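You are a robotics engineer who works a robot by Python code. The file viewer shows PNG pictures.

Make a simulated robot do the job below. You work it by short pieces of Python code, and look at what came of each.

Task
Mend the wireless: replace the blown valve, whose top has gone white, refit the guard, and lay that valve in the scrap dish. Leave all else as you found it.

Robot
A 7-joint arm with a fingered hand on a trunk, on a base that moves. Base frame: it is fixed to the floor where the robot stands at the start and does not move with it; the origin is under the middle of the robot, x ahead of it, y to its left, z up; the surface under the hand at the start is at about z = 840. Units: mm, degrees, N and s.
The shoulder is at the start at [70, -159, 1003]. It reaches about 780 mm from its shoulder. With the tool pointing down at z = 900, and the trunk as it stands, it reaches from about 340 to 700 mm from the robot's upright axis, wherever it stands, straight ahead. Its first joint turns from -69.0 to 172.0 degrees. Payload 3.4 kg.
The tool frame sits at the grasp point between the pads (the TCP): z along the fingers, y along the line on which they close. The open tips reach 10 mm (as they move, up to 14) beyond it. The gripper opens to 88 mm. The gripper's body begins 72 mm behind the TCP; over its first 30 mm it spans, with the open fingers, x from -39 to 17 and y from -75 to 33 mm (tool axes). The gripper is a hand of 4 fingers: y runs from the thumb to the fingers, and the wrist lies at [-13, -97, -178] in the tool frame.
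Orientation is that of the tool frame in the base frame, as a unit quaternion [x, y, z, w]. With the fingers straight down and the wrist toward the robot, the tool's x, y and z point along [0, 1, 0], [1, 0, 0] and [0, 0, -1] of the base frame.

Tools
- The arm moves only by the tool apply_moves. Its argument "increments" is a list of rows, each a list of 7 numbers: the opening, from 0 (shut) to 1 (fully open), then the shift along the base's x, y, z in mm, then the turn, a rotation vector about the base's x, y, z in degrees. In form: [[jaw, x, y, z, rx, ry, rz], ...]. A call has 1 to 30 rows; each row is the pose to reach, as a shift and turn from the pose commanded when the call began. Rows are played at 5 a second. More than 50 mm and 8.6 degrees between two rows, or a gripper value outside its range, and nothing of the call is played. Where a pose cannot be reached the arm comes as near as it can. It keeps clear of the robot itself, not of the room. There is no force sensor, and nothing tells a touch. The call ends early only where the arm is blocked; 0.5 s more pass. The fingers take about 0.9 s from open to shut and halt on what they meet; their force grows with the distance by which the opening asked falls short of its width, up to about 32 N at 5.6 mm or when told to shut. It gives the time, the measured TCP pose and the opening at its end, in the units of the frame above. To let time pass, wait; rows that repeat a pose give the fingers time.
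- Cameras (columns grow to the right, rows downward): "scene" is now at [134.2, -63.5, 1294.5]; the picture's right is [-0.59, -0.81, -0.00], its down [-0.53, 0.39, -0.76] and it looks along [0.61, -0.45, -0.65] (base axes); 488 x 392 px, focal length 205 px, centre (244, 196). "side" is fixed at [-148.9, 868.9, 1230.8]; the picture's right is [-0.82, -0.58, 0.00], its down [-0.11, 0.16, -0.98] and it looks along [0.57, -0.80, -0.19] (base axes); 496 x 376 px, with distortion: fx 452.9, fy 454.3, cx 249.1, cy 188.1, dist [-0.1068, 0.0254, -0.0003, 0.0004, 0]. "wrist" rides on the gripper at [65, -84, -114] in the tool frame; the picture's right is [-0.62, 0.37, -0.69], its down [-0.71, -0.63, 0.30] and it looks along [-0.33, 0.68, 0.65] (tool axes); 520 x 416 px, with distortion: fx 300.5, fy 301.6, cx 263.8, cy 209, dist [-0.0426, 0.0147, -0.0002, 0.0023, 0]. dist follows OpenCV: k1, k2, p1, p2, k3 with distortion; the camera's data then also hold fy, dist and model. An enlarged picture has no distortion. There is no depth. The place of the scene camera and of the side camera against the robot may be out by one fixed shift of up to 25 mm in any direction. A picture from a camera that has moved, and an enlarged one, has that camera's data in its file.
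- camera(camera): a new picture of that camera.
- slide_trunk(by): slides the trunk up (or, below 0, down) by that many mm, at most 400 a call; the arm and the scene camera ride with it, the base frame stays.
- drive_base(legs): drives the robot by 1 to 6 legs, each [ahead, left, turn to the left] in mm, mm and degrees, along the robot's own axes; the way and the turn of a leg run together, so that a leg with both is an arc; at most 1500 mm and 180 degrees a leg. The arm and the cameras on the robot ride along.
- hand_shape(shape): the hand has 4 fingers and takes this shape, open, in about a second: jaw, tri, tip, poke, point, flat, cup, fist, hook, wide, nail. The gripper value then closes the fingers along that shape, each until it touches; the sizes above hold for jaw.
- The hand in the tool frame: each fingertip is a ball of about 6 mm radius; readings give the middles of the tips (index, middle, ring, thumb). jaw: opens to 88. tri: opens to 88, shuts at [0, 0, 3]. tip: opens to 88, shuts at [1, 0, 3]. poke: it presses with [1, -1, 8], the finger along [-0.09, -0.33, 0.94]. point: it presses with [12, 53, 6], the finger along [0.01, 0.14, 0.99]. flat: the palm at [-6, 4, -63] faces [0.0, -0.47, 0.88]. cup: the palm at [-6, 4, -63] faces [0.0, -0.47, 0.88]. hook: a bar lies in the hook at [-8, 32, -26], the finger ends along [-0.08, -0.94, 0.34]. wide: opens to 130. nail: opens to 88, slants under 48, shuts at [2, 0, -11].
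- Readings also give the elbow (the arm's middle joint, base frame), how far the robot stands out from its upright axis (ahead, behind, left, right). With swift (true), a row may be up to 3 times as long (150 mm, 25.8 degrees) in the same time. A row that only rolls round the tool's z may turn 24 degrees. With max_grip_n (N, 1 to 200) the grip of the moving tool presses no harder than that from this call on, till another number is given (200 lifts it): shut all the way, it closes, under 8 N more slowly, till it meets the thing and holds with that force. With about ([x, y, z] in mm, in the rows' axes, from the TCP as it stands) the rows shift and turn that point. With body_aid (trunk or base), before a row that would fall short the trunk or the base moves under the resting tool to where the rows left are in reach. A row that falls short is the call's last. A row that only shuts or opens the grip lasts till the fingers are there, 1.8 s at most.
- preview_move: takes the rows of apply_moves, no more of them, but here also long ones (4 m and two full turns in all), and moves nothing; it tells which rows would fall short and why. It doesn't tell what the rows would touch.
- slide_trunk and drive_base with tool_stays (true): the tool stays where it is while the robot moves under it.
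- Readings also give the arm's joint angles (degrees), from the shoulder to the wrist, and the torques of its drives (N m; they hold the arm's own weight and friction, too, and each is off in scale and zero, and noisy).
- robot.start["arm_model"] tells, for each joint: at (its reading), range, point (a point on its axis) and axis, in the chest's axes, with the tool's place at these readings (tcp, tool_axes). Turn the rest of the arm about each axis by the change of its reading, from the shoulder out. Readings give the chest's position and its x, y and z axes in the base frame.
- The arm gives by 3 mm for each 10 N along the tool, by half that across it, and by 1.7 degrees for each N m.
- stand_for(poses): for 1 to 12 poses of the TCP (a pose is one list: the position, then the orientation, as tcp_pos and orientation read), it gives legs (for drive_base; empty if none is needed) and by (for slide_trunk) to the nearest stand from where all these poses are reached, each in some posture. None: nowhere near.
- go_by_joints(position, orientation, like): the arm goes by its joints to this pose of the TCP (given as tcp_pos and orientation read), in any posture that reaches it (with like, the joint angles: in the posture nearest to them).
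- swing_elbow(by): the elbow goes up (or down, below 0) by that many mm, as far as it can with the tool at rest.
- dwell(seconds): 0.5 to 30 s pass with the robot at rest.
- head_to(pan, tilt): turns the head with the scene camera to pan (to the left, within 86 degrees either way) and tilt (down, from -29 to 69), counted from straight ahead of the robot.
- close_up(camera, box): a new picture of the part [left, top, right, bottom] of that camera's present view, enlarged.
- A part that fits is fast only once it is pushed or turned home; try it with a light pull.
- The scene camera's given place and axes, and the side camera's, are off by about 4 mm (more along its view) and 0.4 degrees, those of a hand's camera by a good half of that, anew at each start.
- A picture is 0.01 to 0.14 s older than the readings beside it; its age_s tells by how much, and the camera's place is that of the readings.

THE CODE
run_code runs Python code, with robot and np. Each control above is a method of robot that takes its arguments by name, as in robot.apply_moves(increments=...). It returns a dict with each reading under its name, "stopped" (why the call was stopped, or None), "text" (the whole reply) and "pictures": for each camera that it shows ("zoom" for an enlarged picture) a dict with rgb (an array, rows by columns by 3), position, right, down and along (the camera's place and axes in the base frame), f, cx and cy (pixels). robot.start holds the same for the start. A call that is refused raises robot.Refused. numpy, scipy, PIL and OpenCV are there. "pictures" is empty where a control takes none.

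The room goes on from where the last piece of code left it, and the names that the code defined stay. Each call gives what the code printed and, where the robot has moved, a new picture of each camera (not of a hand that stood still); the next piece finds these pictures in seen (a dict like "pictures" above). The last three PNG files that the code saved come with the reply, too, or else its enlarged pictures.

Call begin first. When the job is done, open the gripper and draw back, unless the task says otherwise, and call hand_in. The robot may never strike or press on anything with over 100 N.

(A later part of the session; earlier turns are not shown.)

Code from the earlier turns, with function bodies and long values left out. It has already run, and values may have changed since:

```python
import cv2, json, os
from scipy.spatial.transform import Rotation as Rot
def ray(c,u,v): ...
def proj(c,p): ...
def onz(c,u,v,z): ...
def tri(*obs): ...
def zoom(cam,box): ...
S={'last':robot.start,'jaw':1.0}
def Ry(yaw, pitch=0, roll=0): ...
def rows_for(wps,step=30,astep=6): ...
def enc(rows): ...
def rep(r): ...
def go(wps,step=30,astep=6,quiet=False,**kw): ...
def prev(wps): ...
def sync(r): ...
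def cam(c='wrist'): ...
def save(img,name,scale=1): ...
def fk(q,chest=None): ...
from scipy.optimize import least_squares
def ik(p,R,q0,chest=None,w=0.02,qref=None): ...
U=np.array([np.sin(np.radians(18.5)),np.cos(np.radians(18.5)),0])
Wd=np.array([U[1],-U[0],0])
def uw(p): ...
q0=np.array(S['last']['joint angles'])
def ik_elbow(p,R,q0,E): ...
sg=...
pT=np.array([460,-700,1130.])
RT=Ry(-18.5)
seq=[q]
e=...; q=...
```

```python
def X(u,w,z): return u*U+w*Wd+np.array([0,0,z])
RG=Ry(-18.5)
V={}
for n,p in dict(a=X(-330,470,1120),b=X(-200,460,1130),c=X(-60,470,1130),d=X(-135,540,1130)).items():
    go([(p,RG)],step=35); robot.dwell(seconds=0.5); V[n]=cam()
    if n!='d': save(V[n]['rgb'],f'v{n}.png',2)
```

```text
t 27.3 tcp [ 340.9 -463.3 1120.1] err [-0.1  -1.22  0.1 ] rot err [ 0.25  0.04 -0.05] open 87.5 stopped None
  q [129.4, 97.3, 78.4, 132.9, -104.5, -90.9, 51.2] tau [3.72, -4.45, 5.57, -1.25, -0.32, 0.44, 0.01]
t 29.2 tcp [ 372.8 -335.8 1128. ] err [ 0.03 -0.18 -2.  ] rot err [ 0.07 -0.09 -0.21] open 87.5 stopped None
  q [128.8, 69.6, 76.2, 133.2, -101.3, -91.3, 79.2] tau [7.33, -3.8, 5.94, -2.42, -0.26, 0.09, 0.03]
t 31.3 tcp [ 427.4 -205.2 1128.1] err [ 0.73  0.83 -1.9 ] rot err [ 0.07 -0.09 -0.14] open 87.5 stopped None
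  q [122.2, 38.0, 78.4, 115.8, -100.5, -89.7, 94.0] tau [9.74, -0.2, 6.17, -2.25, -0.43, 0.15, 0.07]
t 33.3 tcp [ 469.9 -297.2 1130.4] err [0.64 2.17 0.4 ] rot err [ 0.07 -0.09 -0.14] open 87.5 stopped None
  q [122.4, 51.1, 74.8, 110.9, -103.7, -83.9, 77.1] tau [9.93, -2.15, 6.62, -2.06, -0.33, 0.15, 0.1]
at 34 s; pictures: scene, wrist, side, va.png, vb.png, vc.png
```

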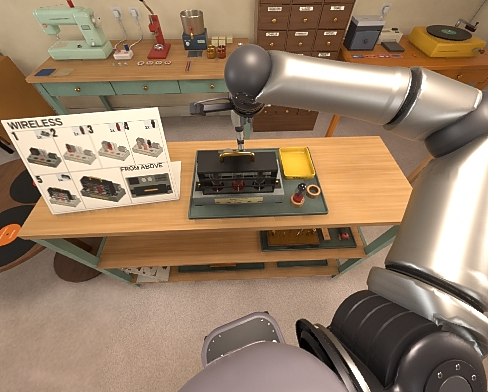

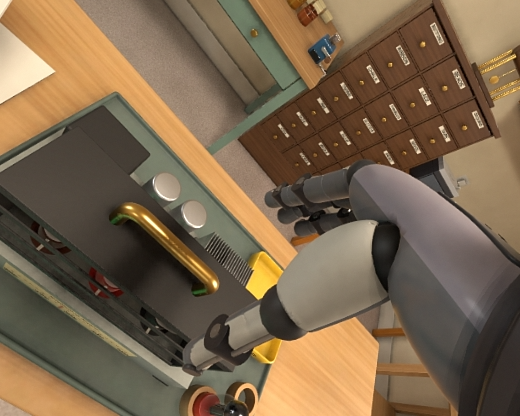

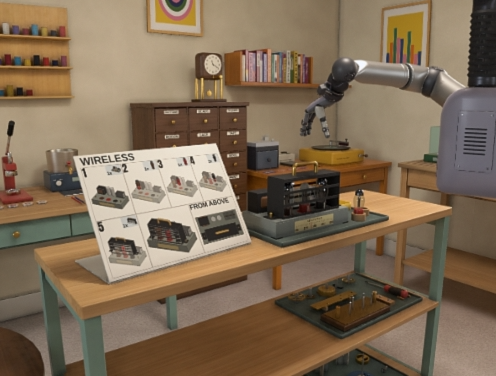

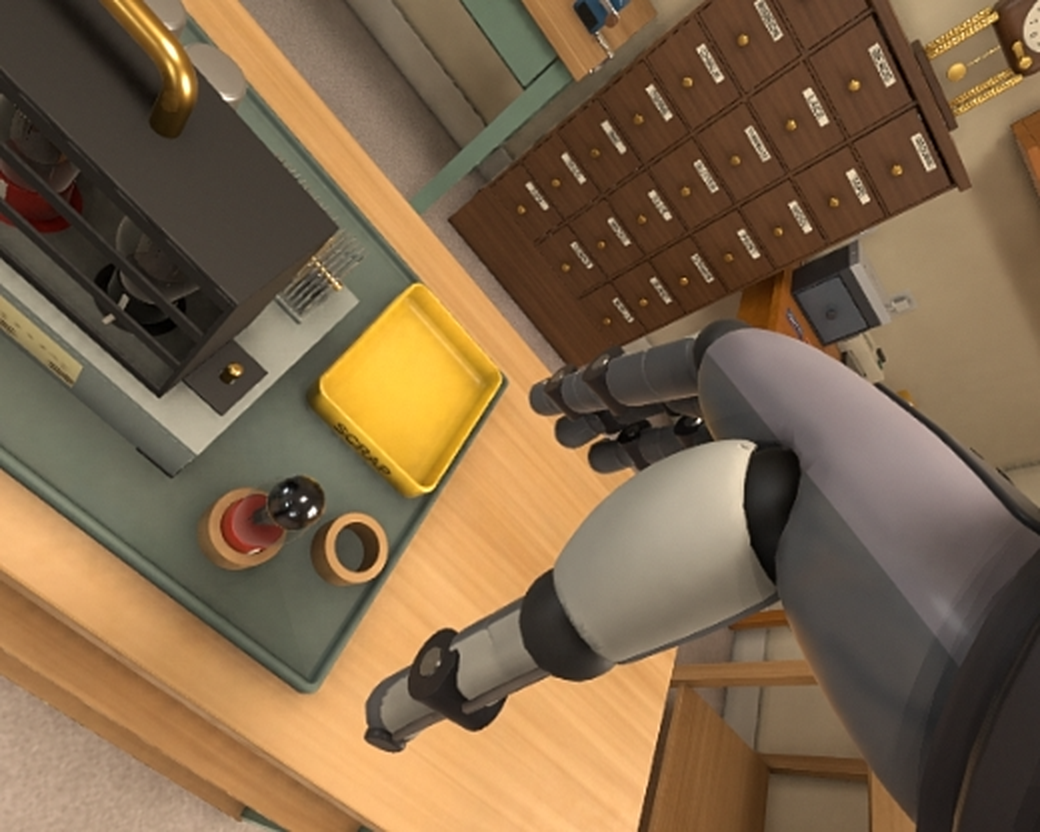

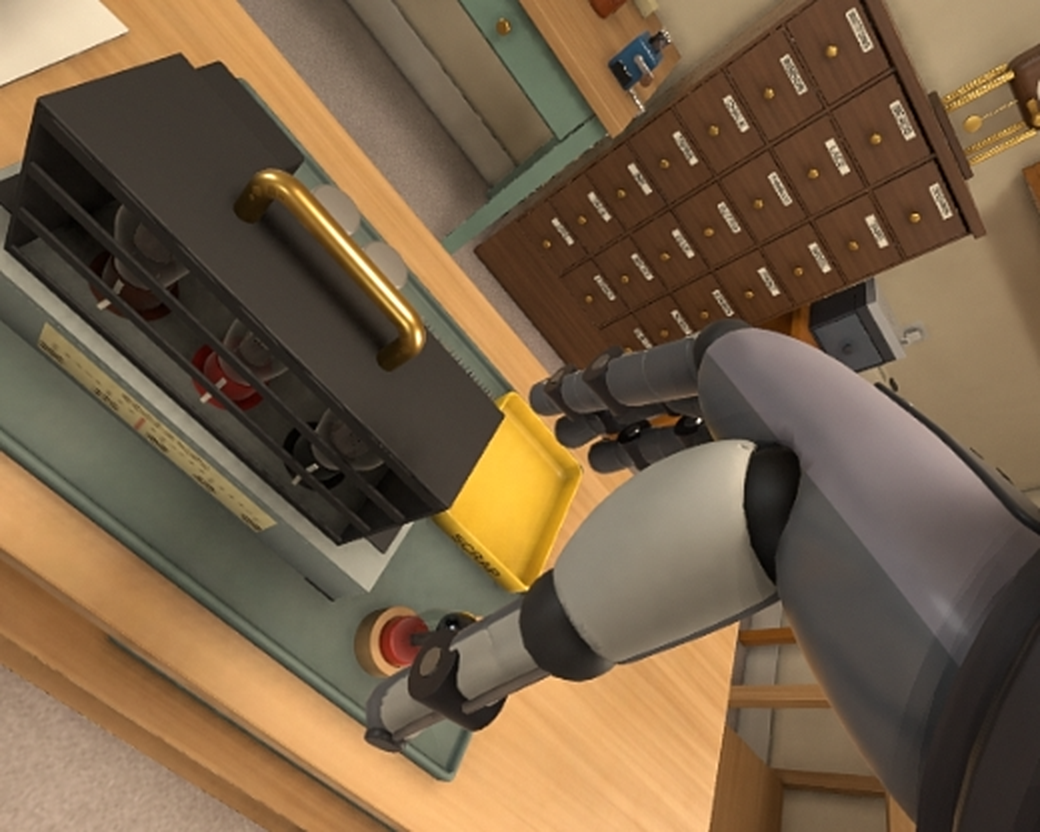

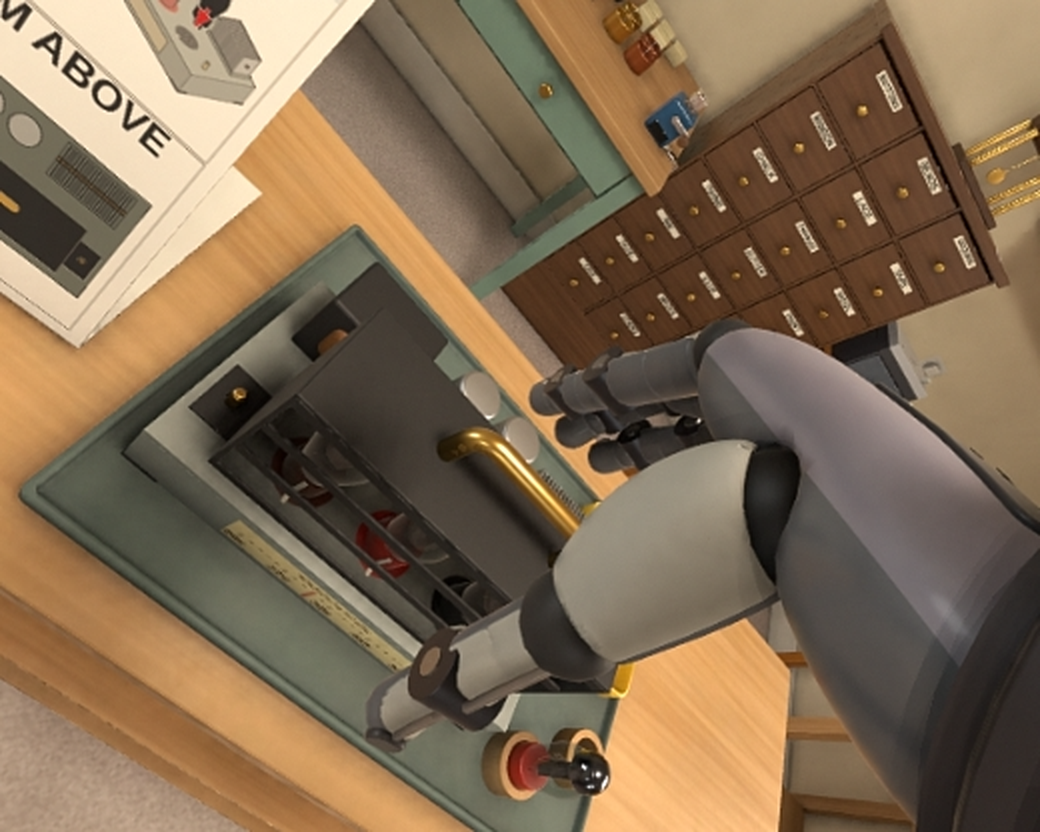

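```python
def T2(*o):
    p,e=tri(*[(V[n],u/2,v/2) for n,u,v in o]); return uw(p),e
print('top BR',T2(('a',337,227),('b',504,416)))
print('top FR',T2(('a',237,304),('b',446,509)))
print('top BL',T2(('b',181,53),('c',383,309)))
print('top FL',T2(('b',37,99),('c',296,394)))
print('foot R',T2(('a',167,122),('b',390,357),('d',400,578)))
print('foot L',T2(('b',246,209),('c',450,449),('d',234,432)))
print('tray FR',T2(('a',311,690),('b',449,779)))
print('chassis FR top',T2(('a',196,455),('b',367,591)))
print('chassis FR bot',T2(('a',173,477),('b',333,601)))
print('spare dome',T2(('a',296,502),('c',590,774)))
print('red mark',T2(('b',203,401),('c',368,574)))
print('dish BR',T2(('a',503,378),('b',584,470)))
print('dish FR',T2(('a',421,496),('b',523,592)))
print('dish BL',T2(('a',417,283),('b',510,391)))
print('ring empty',T2(('a',355,547),('c',581,750)))
print('can1',T2(('c',479,396),('d',333,374)))
def ortho(c,z,ur,wr,s=3):
    us=np.arange(ur[0],ur[1],-1/s); ws=np.arange(wr[0],wr[1],-1/s)
    uu,ww=np.meshgrid(us,ws)
    Pp=uu.reshape(-1,1)*U+ww.reshape(-1,1)*Wd+np.array([0,0,z])
    px=proj(c,Pp).reshape(len(ws),len(us),2).astype('float32')-0.5
    return cv2.remap(np.ascontiguousarray(c['rgb']),px[...,0],px[...,1],cv2.INTER_CUBIC)
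```

```text
top BR (array([-236.16,  608.06, 1009.5 ]), [0.4, 0.4])
top FR (array([-237.46,  537.83, 1007.01]), [0.1, 0.1])
top BL (array([  -4.5 ,  602.29, 1012.05]), [1.6, 1.6])
top FL (array([  -4.9 ,  532.27, 1010.64]), [0.9, 0.9])
foot R (array([-166.52,  570.62, 1014.43]), [0.8, 1.4, 0.7])
foot L (array([ -75.21,  568.09, 1014.81]), [0.2, 0.2, 0.3])
tray FR (array([-420.79,  482.9 ,  847.54]), [0.6, 0.6])
chassis FR top (array([-271.92,  529.28,  890.05]), [0.8, 0.8])
chassis FR bot (array([-272.98,  528.4 ,  844.1 ]), [0.3, 0.3])
spare dome (array([-322.41,  527.36,  932.08]), [0.2, 0.2])
red mark (array([-120.93,  546.38,  895.54]), [0.5, 0.5])
dish BR (array([-404.25,  780.14,  867.77]), [1.6, 1.6])
dish FR (array([-406.74,  634.91,  855.46]), [0.6, 0.6])
dish BL (array([-290.64,  778.03,  865.  ]), [0.7, 0.7])
ring empty (array([-389.26,  572.17,  850.79]), [2.1, 2.1])
can1 (array([-90.33, 657.51, 962.27]), [0.4, 0.4])
at 34 s; pictures: none, as the robot has not moved
```

```python
for sh in ('jaw','tri'):
    r=robot.hand_shape(shape=sh); S['jaw']=1.0; print(sh,r['opening'],r['fingertips'])
    for j in (0.7,0.5,0.35,0.15):
        r=go([(None,None,j),(None,None,j)],quiet=True); print(j,r['opening'],r['fingertips'])
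    zoom('side',[285,80,365,150])
    if sh=='tri': zoom('wrist',[130,120,430,400])
```

```text
jaw 87.5 [[5.2, 49.2, 1.9], [-9.4, 49.4, 3.2], [-23.2, 50.2, -0.6], [0.0, -49.5, 1.1]]
0.7 60.3 [[5.4, 36.8, 2.1], [-9.5, 36.2, 2.0], [-22.4, 37.8, -0.1], [-0.3, -36.7, 2.1]]
0.5 43.8 [[4.9, 27.0, 3.1], [-8.1, 27.8, 2.6], [-22.7, 28.6, 0.3], [-0.7, -29.2, 2.4]]
0.35 29.2 [[5.1, 21.4, 4.3], [-8.9, 20.7, 3.2], [-23.0, 21.8, -0.2], [-0.3, -20.7, 1.5]]
0.15 11.6 [[4.6, 12.1, 2.8], [-9.4, 12.9, 3.4], [-22.2, 13.2, 0.1], [0.3, -12.9, 3.0]]
tri 83.1 [[7.1, 49.0, 2.0], [-6.7, 48.9, 4.5], [-21.1, -6.3, -42.6], [1.1, -49.0, 1.8]]
0.7 61.5 [[7.0, 37.2, 4.2], [-7.3, 36.8, 2.8], [-21.6, -6.1, -46.0], [0.0, -36.8, 2.3]]
0.5 42.9 [[7.2, 27.7, 2.9], [-7.0, 27.7, 2.8], [-21.6, -6.1, -46.0], [0.3, -28.5, 2.2]]
0.35 32.0 [[6.7, 20.5, 2.2], [-7.1, 21.1, 3.3], [-21.6, -6.1, -46.0], [0.1, -21.5, 1.1]]
0.15 11.5 [[7.2, 12.4, 2.3], [-7.2, 11.5, 4.7], [-20.5, -6.2, -46.6], [0.1, -13.1, 2.3]]
at 46 s; pictures: scene, wrist, side, 059_zoom.png, 065_zoom.png, 066_zoom.png
```

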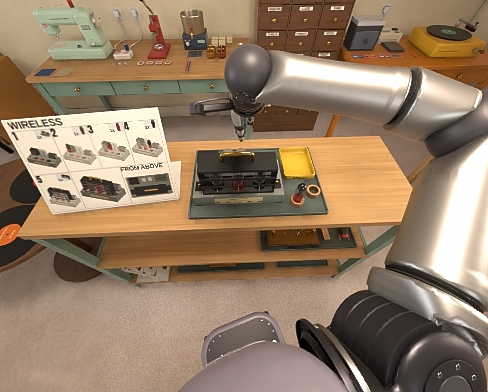

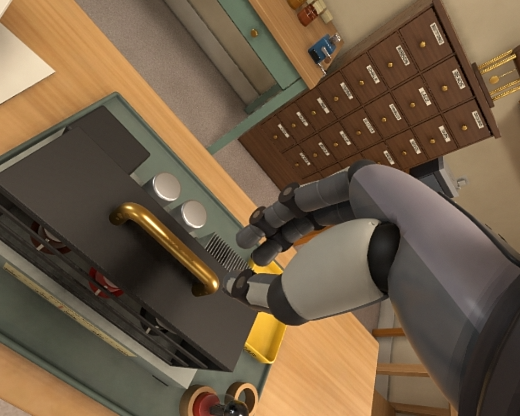

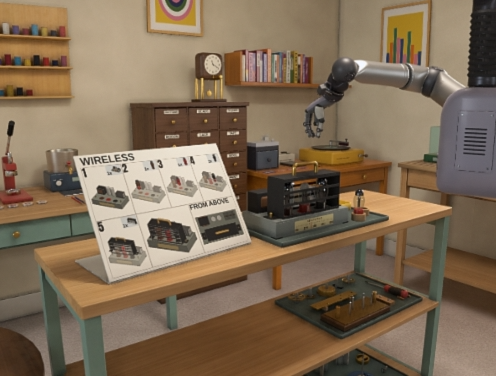

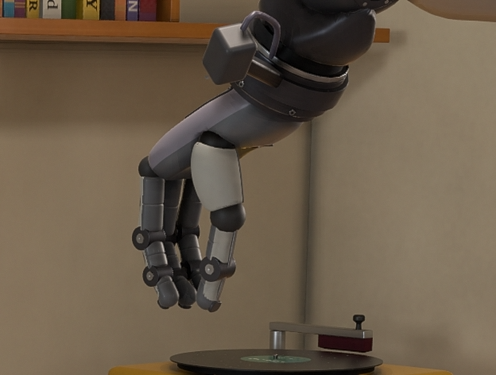

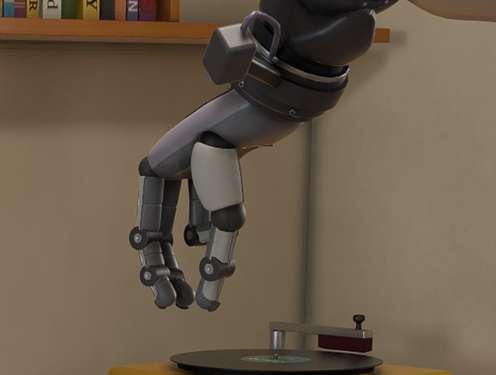

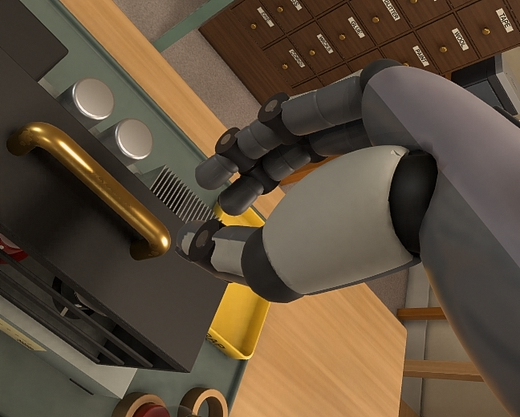

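```python
YAW=-17.1
U=np.array([-np.sin(np.radians(YAW)),np.cos(np.radians(YAW)),0]);Wd=np.array([U[1],-U[0],0]);RG=Ry(YAW)
print(uw(np.array([0,0,0.])+(-121*np.array([0.3173,0.9483,0])+570*np.array([0.9483,-0.3173,0]))))
poses=dict(e=(X(-170,540,1120),Ry(YAW-40)),f=(X(-260,560,1110),Ry(YAW+35)),g=(X(-260,500,1110),Ry(YAW+10,15)),h=(X(-200,520,1110),Ry(YAW,-15)),i=(X(-230,540,1100),Ry(YAW-10,-5,-18)),j=(X(-180,520,1100),RG))
prev(list(poses.values()))
```

```text
[-134.89  566.86    0.  ]
every row is in reach
fingertips at the last pose, as now bent (base frame): [[458.0, -322.0, 1097.0], [454.0, -335.0, 1096.0], [432.0, -343.0, 1147.0], [432.0, -321.0, 1098.0]]
at 46 s; pictures: scene, wrist, side
```

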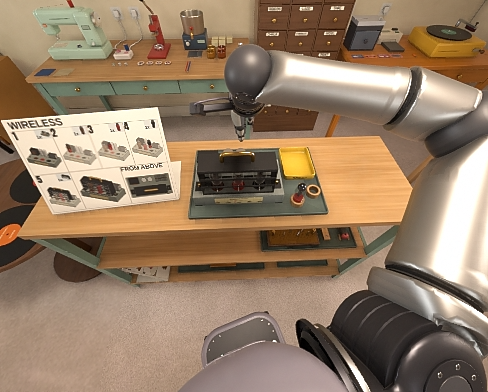

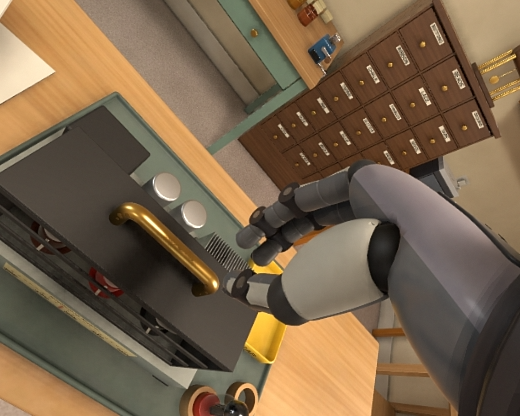

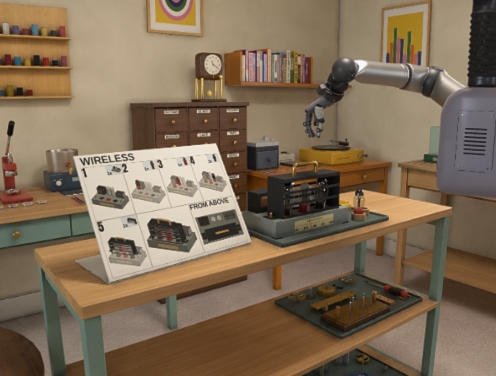

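```python
for n,(p,R) in poses.items():
    go([(p,R)],step=35); robot.dwell(seconds=0.5); V[n]=cam()
    if n in 'efg': save(V[n]['rgb'],f'v{n}.png',2)
```

```text
t 48.3 tcp [ 465.6 -321.2 1120.5] err [-0.54  0.07  0.5 ] rot err [-0.03  0.11 -0.02] open 12.2 stopped None
  q [123.9, 41.4, 68.9, 103.5, -99.6, -101.5, 111.0] tau [11.23, -1.8, 6.01, -2.56, -0.24, -0.17, 0.1]
t 51.8 tcp [ 458.2 -414.3 1109.1] err [-0.59 -1.13 -0.9 ] rot err [-0.16 -0.03 -0.17] open 12.2 stopped None
  q [126.9, 75.5, 67.0, 106.5, -86.2, -63.8, 13.5] tau [7.52, -4.3, 7.02, -1.57, 0.11, 0.49, 0.03]
t 53.8 tcp [ 403.  -396.1 1110. ] err [ 1.55 -0.57  0.  ] rot err [-0.06 -0.09 -0.17] open 12.2 stopped None
  q [130.2, 71.5, 67.7, 113.2, -88.8, -85.0, 47.1] tau [8.24, -4.64, 6.39, -1.79, -0.02, 0.19, 0.09]
t 55.9 tcp [ 437.  -343.4 1110.1] err [-1.2   0.66  0.1 ] rot err [0.24 0.01 0.32] open 12.3 stopped None
  q [129.2, 66.9, 64.1, 132.0, -123.7, -79.6, 84.1] tau [7.26, -3.57, 5.99, -1.73, -0.51, 0.22, 0.02]
t 58.0 tcp [ 446.9 -378.3 1099.8] err [-1.6   0.31 -0.2 ] rot err [0.12 0.11 0.1 ] open 12.3 stopped None
  q [126.0, 53.2, 63.3, 116.0, -113.5, -95.6, 78.4] tau [10.01, -2.72, 6.37, -2.09, -0.37, -0.06, 0.06]
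t 59.8 tcp [ 443.5 -323.6 1100.4] err [-0.59  1.34  0.4 ] rot err [0.09 0.07 0.01] open 12.3 stopped None
  q [125.2, 59.4, 68.5, 120.0, -106.4, -80.2, 77.3] tau [8.64, -2.2, 6.61, -1.92, -0.26, 0.25, 0.08]
at 60 s; pictures: scene, wrist, side, ve.png, vf.png, vg.png
```

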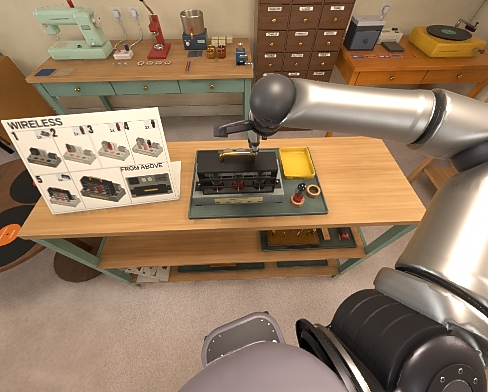

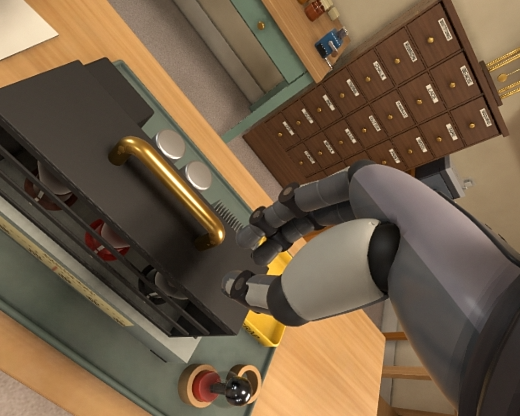

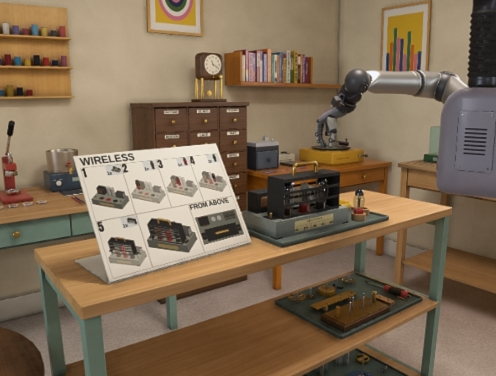

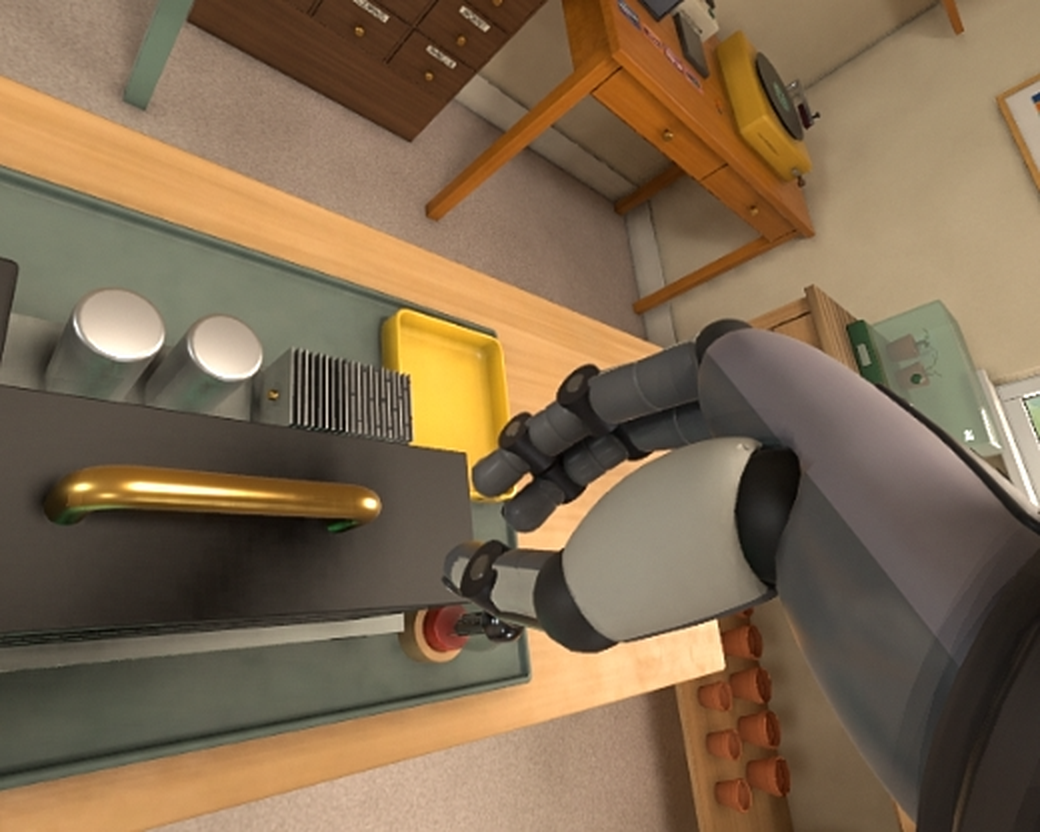

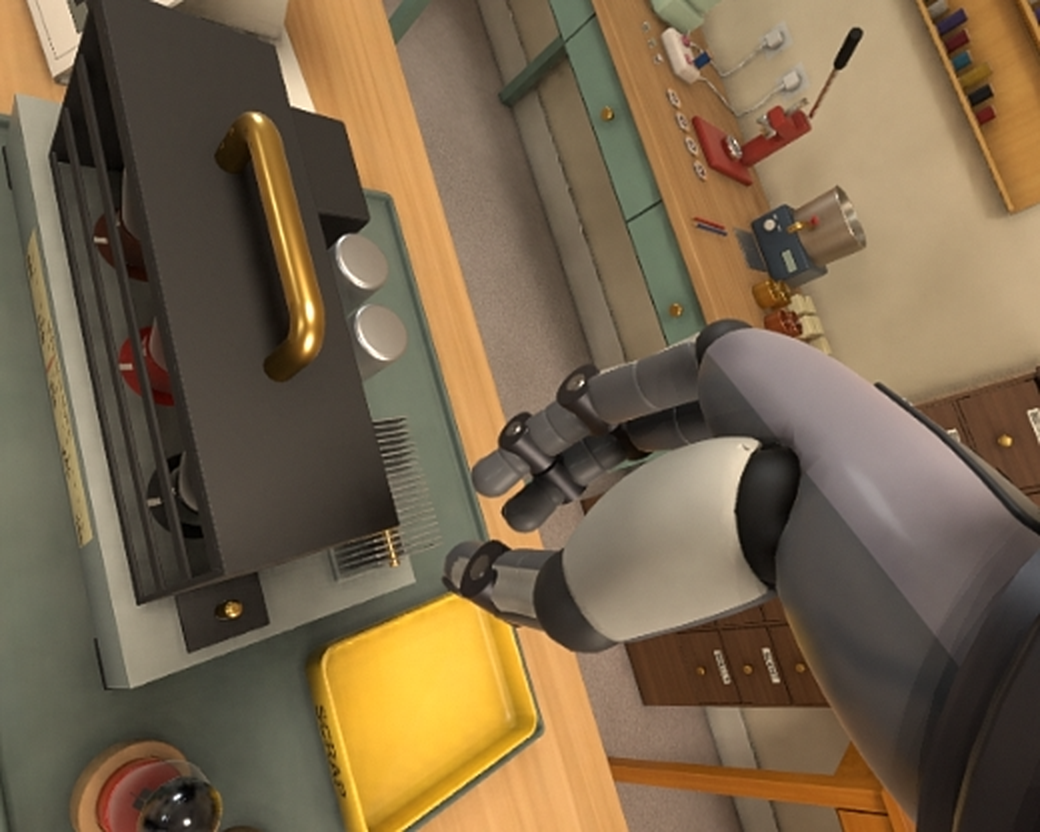

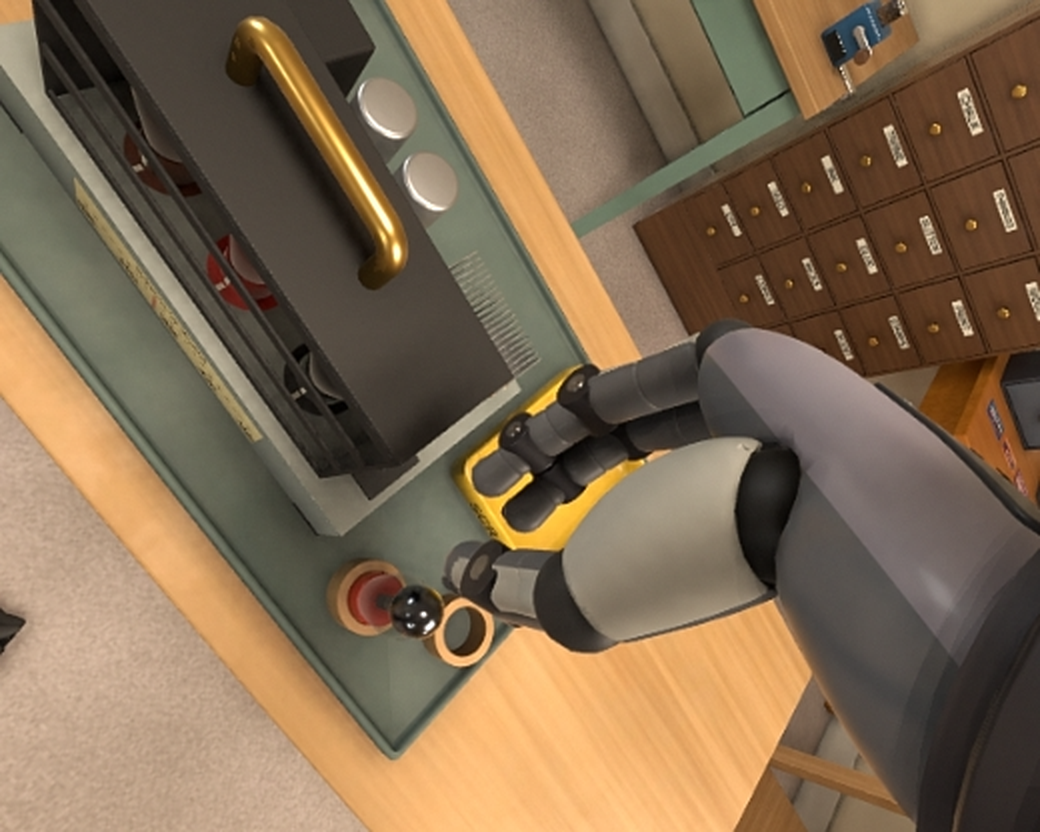

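```python
for n in 'hij': save(V[n]['rgb'],f'v{n}.png',2)
```

```text
at 60 s; pictures: vh.png, vi.png, vj.png
```

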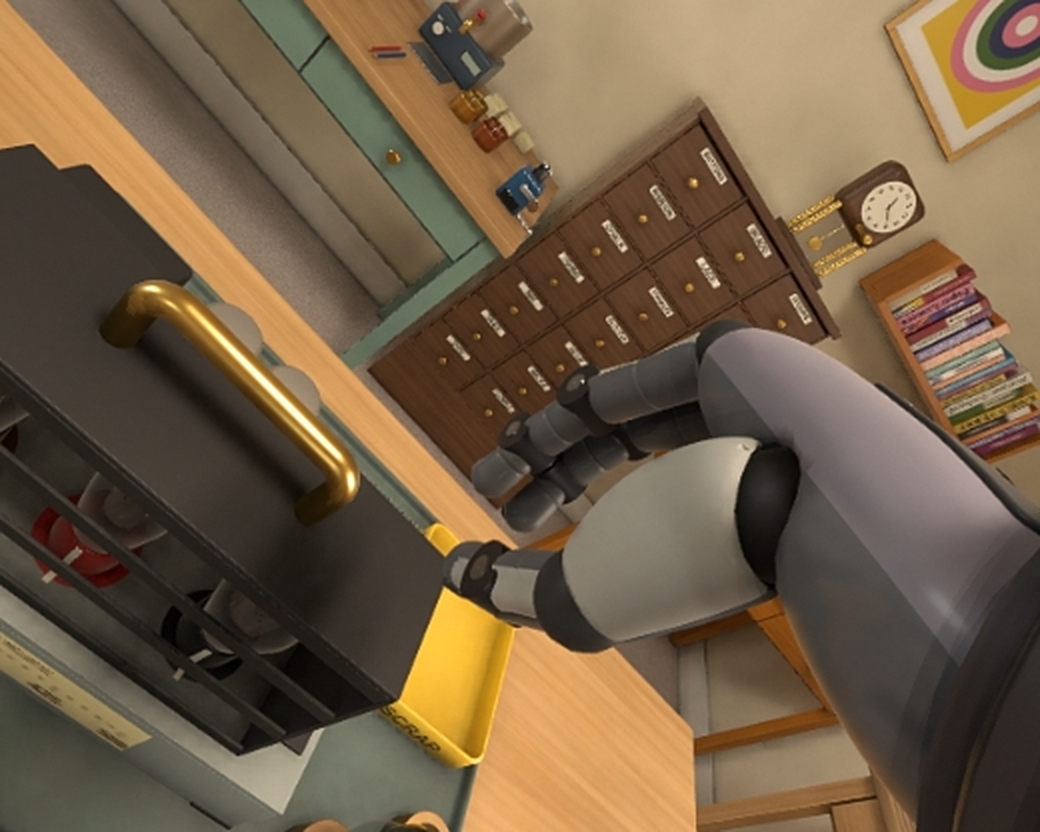

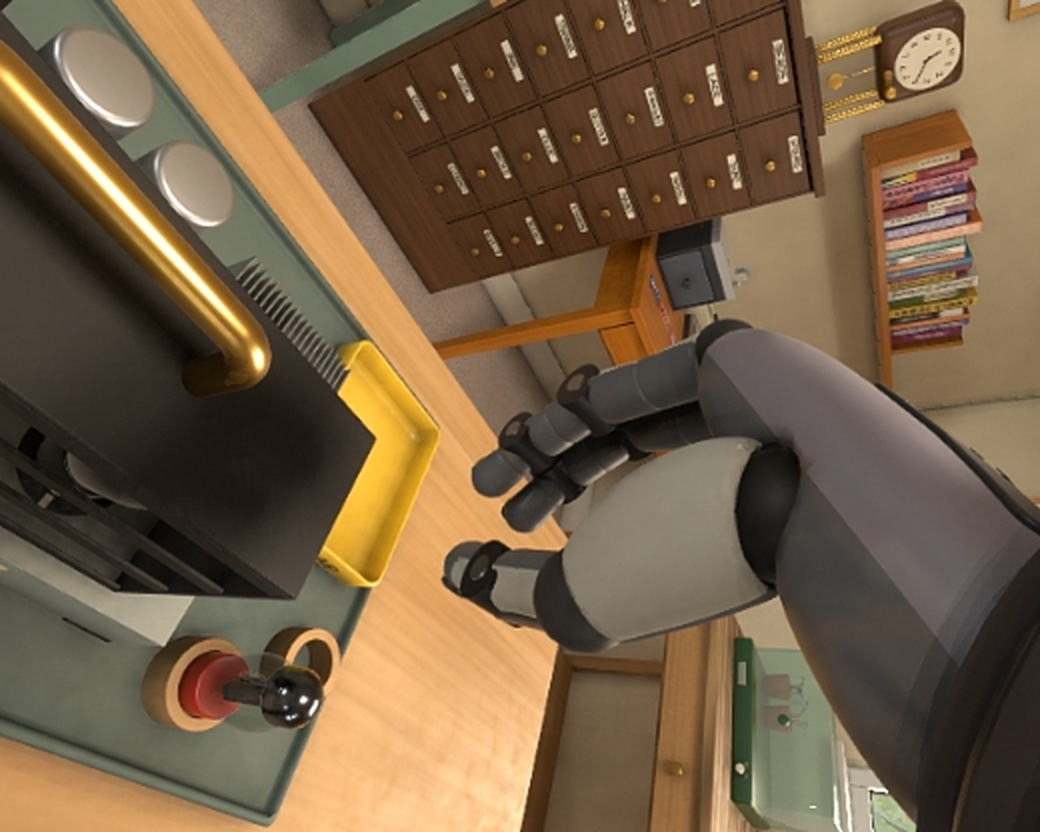

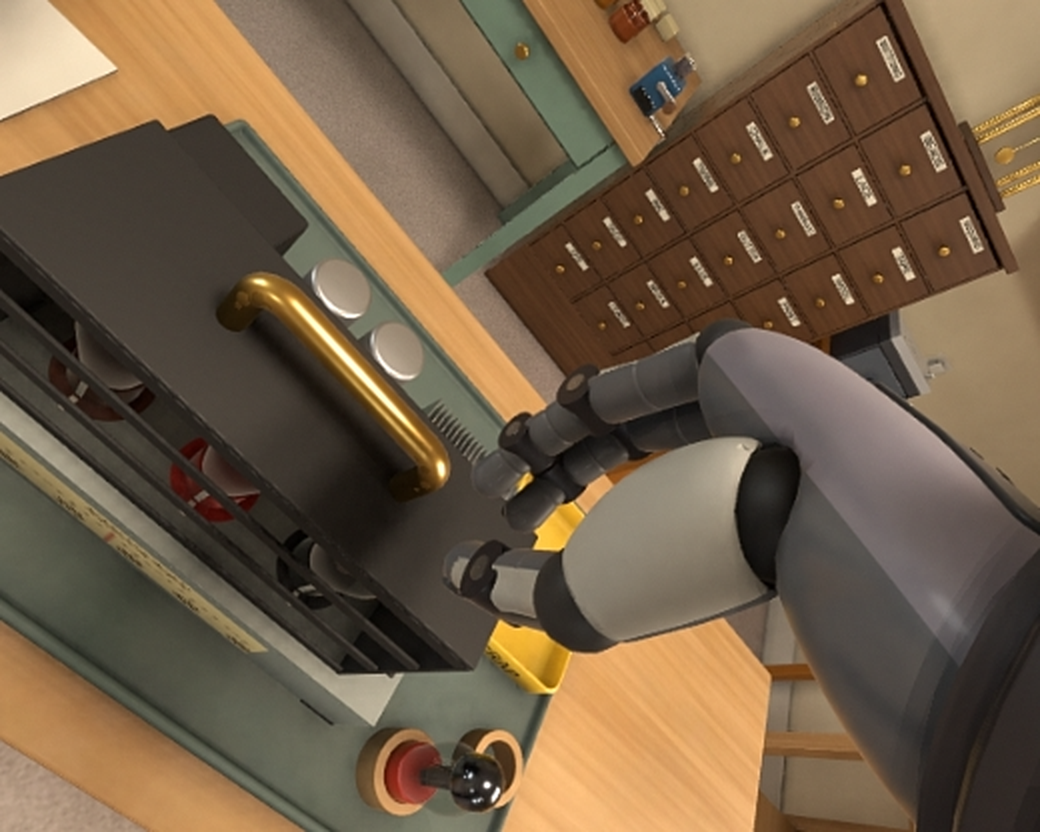

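```python
obs=dict(
topBR=dict(a=(337,227),b=(504,416),e=(466,452),f=(399,525),g=(515,377),i=(376,437),j=(538,536)),
topFR=dict(a=(237,304),b=(446,509),f=(223,571),g=(398,464),h=(398,701),i=(294,598),j=(473,669)),
topBL=dict(b=(181,53),c=(383,309),f=(275,41),h=(33,144),j=(158,120)),
topFL=dict(b=(37,99),c=(296,394)),
can1=dict(c=(479,396),d=(333,374),e=(119,324),f=(361,262),g=(387,108),i=(104,77),j=(340,289)),
can2=dict(d=(386,429),e=(225,347),f=(380,333),g=(430,181),i=(194,183),j=(397,351)),
chFR=dict(a=(196,455),b=(367,591),f=(130,688),g=(340,536),h=(283,813),i=(163,646),j=(374,725)),
dome=dict(a=(296,502),c=(590,774),g=(417,611),i=(292,696),j=(476,781)),
cab=dict(a=(449,219),b=(475,248),g=(634,226),h=(368,368),i=(309,104),j=(485,272)),
knob=dict(b=(504,26),c=(545,90),f=(676,311),h=(393,156),j=(522,51),d=(510,66)),
paper=dict(b=(128,31),c=(262,192),j=(118,69),d=(110,142)),
tab=dict(b=(608,133),c=(642,180),j=(615,142)),
)
del obs['tab']
def corr(c,x):
    c=dict(c); A=np.array([c['right'],c['down'],c['along']]).T
    c['position']=np.array(c['position'])+A@x[:3]
    A2=A@cv2.Rodrigues(np.radians(np.array(x[3:6],float)))[0]
    c['right'],c['down'],c['along']=A2.T
    return c
names=list(obs); vs=sorted(V)
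X0=np.array([tri(*[(V[n],u/2,v/2) for n,(u,v) in obs[k].items()])[0] for k in names])
def res(z):
    m=z[:6]; pv=z[6:6+6*len(vs)].reshape(-1,6); Pt=z[6+6*len(vs):].reshape(-1,3)
    C={n:corr(V[n],m+pv[i]) for i,n in enumerate(vs)}
    o=[m[:3]/2.5,m[3:]/0.25,(pv[:,:3]/0.3).ravel(),(pv[:,3:]/0.07).ravel()]
    for k,p in zip(names,Pt):
        for n,(u,v) in obs[k].items(): o.append((proj(C[n],p)[0]-[u/2,v/2])/0.5)
    return np.concatenate(o)
s=least_squares(res,np.r_[np.zeros(6+6*len(vs)),X0.ravel()],loss='soft_l1')
MC=s.x[:6]; cov=np.linalg.inv(s.jac.T@s.jac)
print(MC,np.sqrt(np.diag(cov))[:6],np.sqrt(np.mean(s.fun[6+6*len(vs):]**2)))
for k,p,p0 in zip(names,s.x[6+6*len(vs):].reshape(-1,3),X0): print(k,uw(p),uw(p0))
```

```text
[-1.51 -0.48 -2.07 -0.23  0.11 -0.27] [1.2  0.99 0.98 0.16 0.16 0.13] 0.7254250644455065
topBR [-250.76  598.72 1010.06] [-250.5   599.58 1011.57]
topFR [-249.5   526.83 1010.38] [-249.36  528.49 1011.54]
topBL [ -19.49  599.66 1011.57] [ -20.02  600.84 1013.68]
topFL [ -17.53  530.4  1008.79] [ -17.9   531.99 1010.64]
can1 [-105.08  649.15  966.97] [-105.48  649.85  969.05]
can2 [-147.38  648.68  967.45] [-147.64  648.38  970.6 ]
chFR [-284.6   517.47  895.02] [-283.31  519.33  897.26]
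dome [-334.7   516.78  933.28] [-334.84  519.12  932.33]
cab [-328.51 2011.39  -20.26] [-321.4  2012.5   -12.97]
knob [  28.08 1674.72  658.99] [  28.67 1658.37  672.02]
paper [ 98.19 747.6  834.87] [ 97.58 748.52 839.23]
at 60 s; pictures: none, as the robot has not moved
```

```python
VC={n:corr(V[n],MC) for n in V}
def wcam(): return corr(cam('wrist'),MC)
def wz(box): return corr(zoom('wrist',box),MC)
bar=dict(j=(340,361),h=(250,371),e=(220,493),f=(281,230),g=(323,143),i=(130,196),b=(345,256))
def f(z):
    o=[]
    for n,(u,v) in bar.items():
        a,d=ray(VC[n],u/2,v/2); nn=np.cross(d,U); nn/=np.linalg.norm(nn); o.append((X(0,z[0],z[1])-a)@nn)
    return o
s=least_squares(f,[564,1042]);print(s.x,s.fun)
def draw(c,polys,name,sc=2,col=(0,255,0)):
    im=cv2.resize(np.ascontiguousarray(c['rgb']),None,fx=sc,fy=sc,interpolation=cv2.INTER_CUBIC)
    for pl in polys:
        px=proj(c,np.array(pl))*sc-0.5
        cv2.polylines(im,[np.round(px*16).astype(np.int32)],False,col,1,cv2.LINE_AA,4)
    if name: save(im,name)
    return im
def circ(c,r,n=48): return [c+r*(np.cos(a)*U+np.sin(a)*Wd) for a in np.linspace(0,2*np.pi,n)]
w,z=s.x
pl=[[X(-89,w,1010.5),X(-89,w,z),X(-180,w,z),X(-180,w,1010.5)],[X(-250,528.5,1010.5),X(-18.5,528.5,1010.5),X(-18.5,599,1010.5),X(-250,599,1010.5),X(-250,528.5,1010.5)],circ(X(-89,w,1010.5),6),circ(X(-180,w,1010.5),6)]
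draw(VC['h'],pl,'a.png');draw(VC['f'],pl,'b.png')
```

```text
[ 561.07 1044.63] [ 0.12 -0.41 -1.1   1.33  2.91 -3.15  0.22]
at 60 s; pictures: a.png, b.png
```

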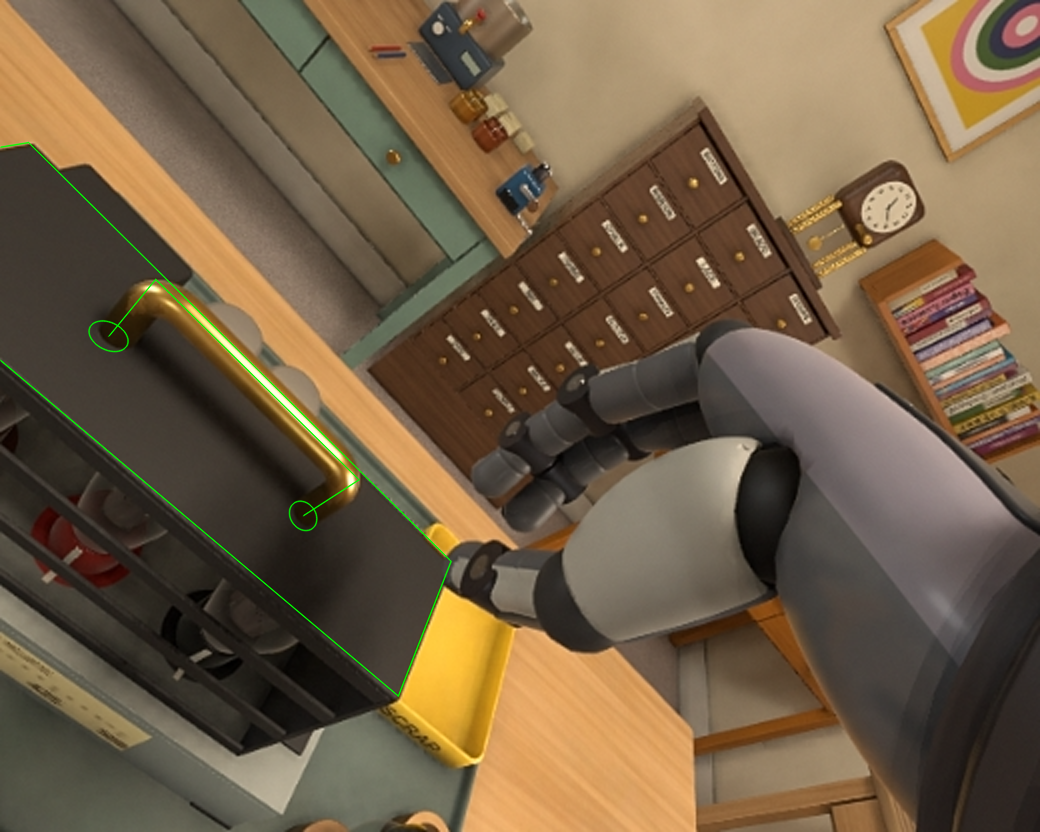

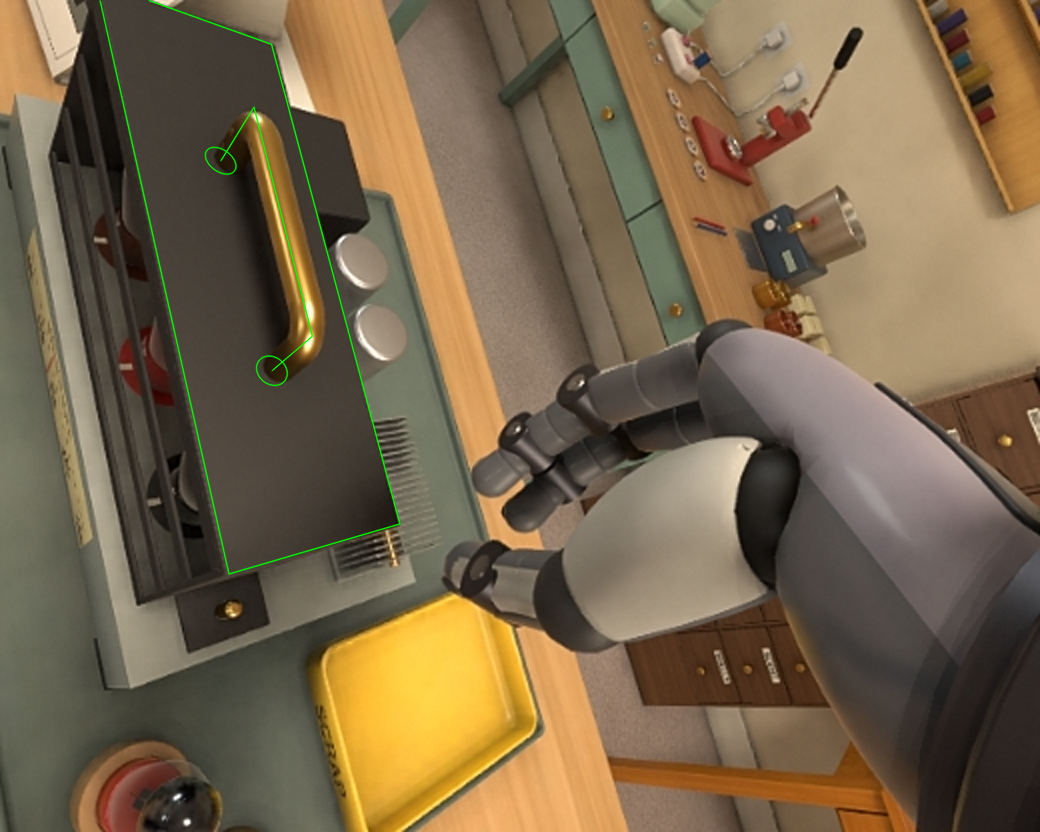

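```python
HB=X(-134.5,563.5,1039.5)
go([(HB+[0,0,55],RG,0.5)])
go([(HB,RG,0.5)],step=12)
robot.dwell(seconds=0.5)
z1=zoom('side',[275,125,345,185]); z2=wz([130,130,370,370])
```

```text
t 61.4 tcp [ 498.3 -294.4 1093.8] err [-0.74 -0.15 -0.7 ] rot err [0.09 0.07 0.01] open 42.7 stopped None
  q [119.5, 47.7, 69.6, 106.3, -106.6, -76.4, 76.8] tau [10.42, -1.35, 6.68, -1.76, -0.39, 0.29, 0.11]
t 63.0 tcp [ 500.9 -293.1 1039.6] err [1.86 1.15 0.1 ] rot err [0.09 0.07 0.01] open 42.6 stopped None
  q [114.1, 47.8, 66.6, 108.3, -113.5, -72.1, 82.1] tau [10.47, -1.78, 6.54, -1.75, -0.39, 0.24, 0.11]
at 63 s; pictures: scene, wrist, side, 092_zoom.png, 093_zoom.png
```

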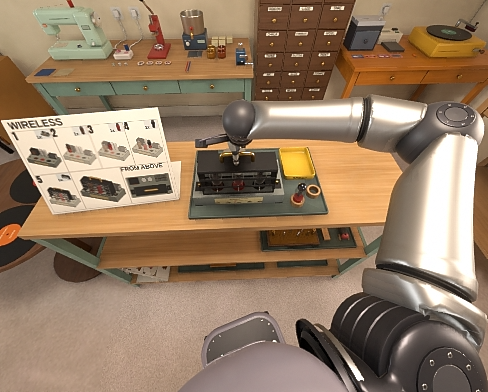

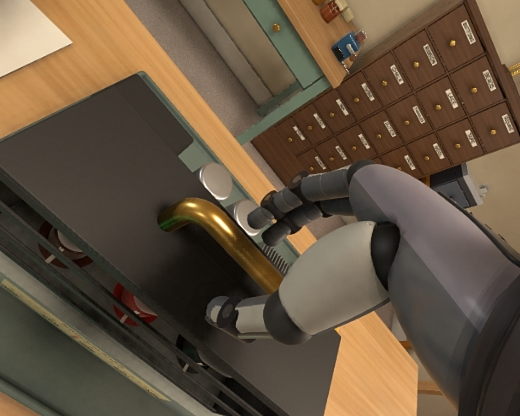

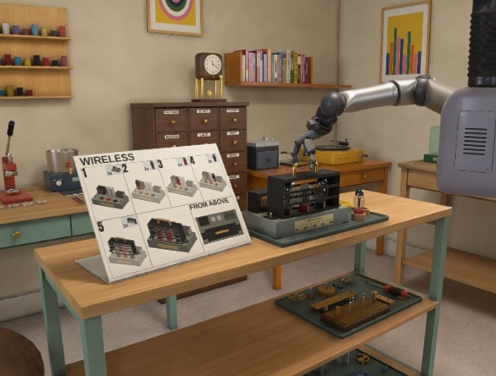

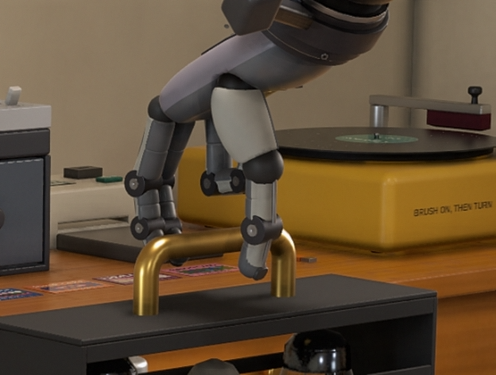

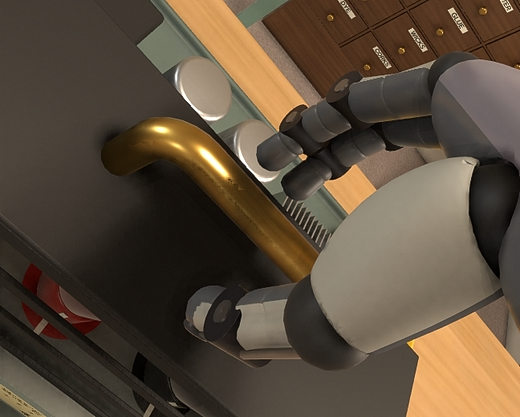

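```python
def meas(): return np.array(S['last']['tcp_pos']),Rot.from_quat(S['last']['orientation'])
def settle(p,n=3,tol=0.6,R=None):
    for i in range(n):
        e=p-meas()[0]
        if np.linalg.norm(e)<tol: break
        go([(S['p']+0.8*e,),(None,)],quiet=True)
    print('settled',uw(meas()[0]),'target',uw(p),'cmd',uw(S['p']))
settle(HB)
r=go([(None,None,0.22),(None,)]); print(r['fingertips'])
z1=zoom('side',[275,125,345,185]); z2=wz([130,130,370,370])
```

```text
settled [-134.75  563.54 1039.8 ] target [-134.5  563.5 1039.5] cmd [-135.63  563.2  1040.7 ]
t 66.9 tcp [ 498.7 -294.3 1039.7] err [ 0.28  0.94 -1.  ] rot err [0.09 0.07 0.01] open 13.9 stopped None
  q [114.4, 48.4, 66.5, 108.9, -113.4, -72.2, 82.0] tau [11.48, -1.02, 6.99, -1.96, -0.41, 0.12, 0.08]
[[6.9, 11.8, 2.3], [-7.0, 11.3, 1.8], [-21.0, -5.8, -51.3], [0.5, -10.1, 3.1]]
at 67 s; pictures: scene, wrist, side, 099_zoom.png, 100_zoom.png
```

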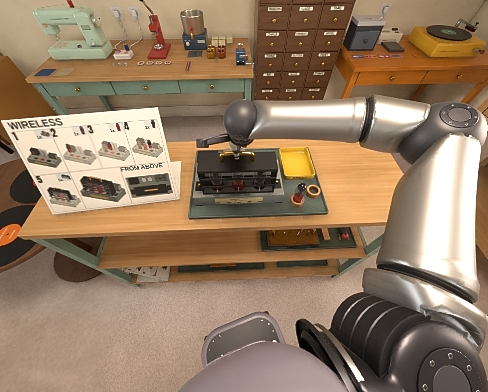

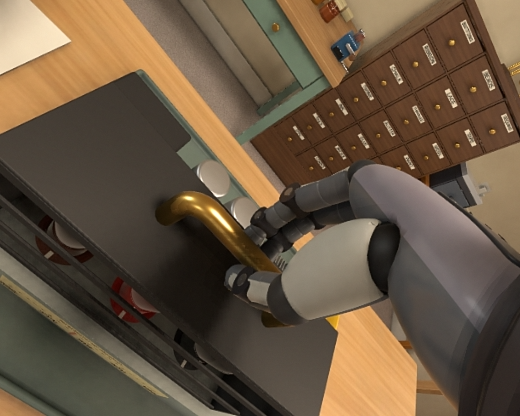

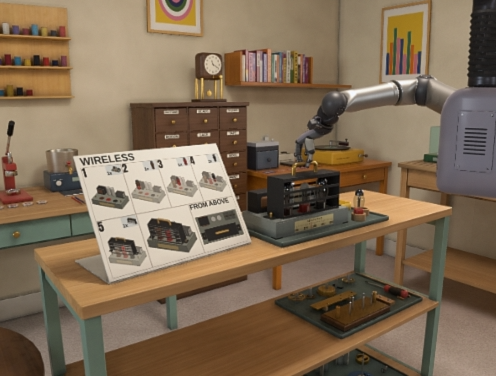

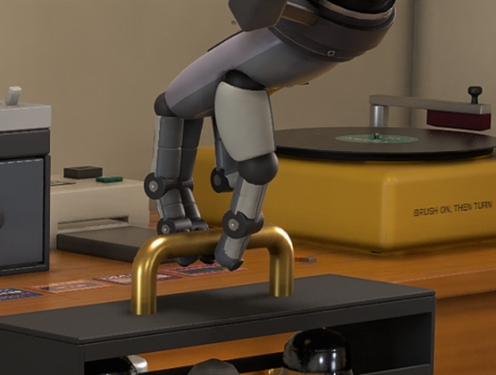

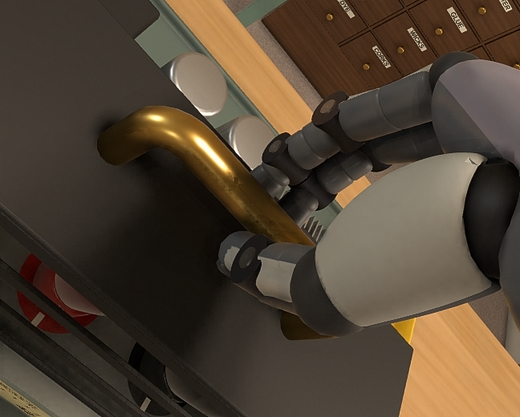

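```python
r=go([(None,None,0.0),(None,),(None,)]); print(r['fingertips'])
robot.dwell(seconds=0.5)
G0=dict(cam=wcam(),p=meas()[0],R=meas()[1],cmd=S['p'].copy(),side=zoom('side',[240,150,360,250]),scene=zoom('scene',[185,140,290,215]))
r=go([(S['p']+[0,0,15],)],step=4); print(r['fingertips'])
robot.dwell(seconds=0.5)
z1=zoom('side',[240,150,360,250]); z2=zoom('scene',[185,140,290,215])
```

```text
t 69.0 tcp [ 498.9 -294.  1039.5] err [ 0.48  1.24 -1.2 ] rot err [0.09 0.07 0.01] open 1.9 stopped None
  q [114.5, 48.3, 66.5, 108.9, -113.3, -72.3, 82.0] tau [12.76, -1.77, 8.0, -1.8, -0.57, 0.15, 0.1]
[[6.6, 4.2, 1.9], [-8.0, -4.4, -3.2], [-20.8, -4.2, -55.1], [0.9, 5.8, -3.7]]
t 71.7 tcp [ 497.5 -294.2 1055. ] err [-0.92  1.04 -0.7 ] rot err [0.09 0.07 0.01] open 0.1 stopped None
  q [116.3, 48.3, 67.0, 108.7, -111.3, -73.4, 80.8] tau [12.0, -1.56, 7.95, -2.05, -0.59, 0.22, 0.09]
[[8.4, 3.5, 1.7], [-8.0, -4.4, -3.2], [-20.8, -4.2, -55.1], [0.9, 7.1, -3.7]]
at 72 s; pictures: scene, wrist, side, 106_zoom.png, 109_zoom.png, 110_zoom.png
```

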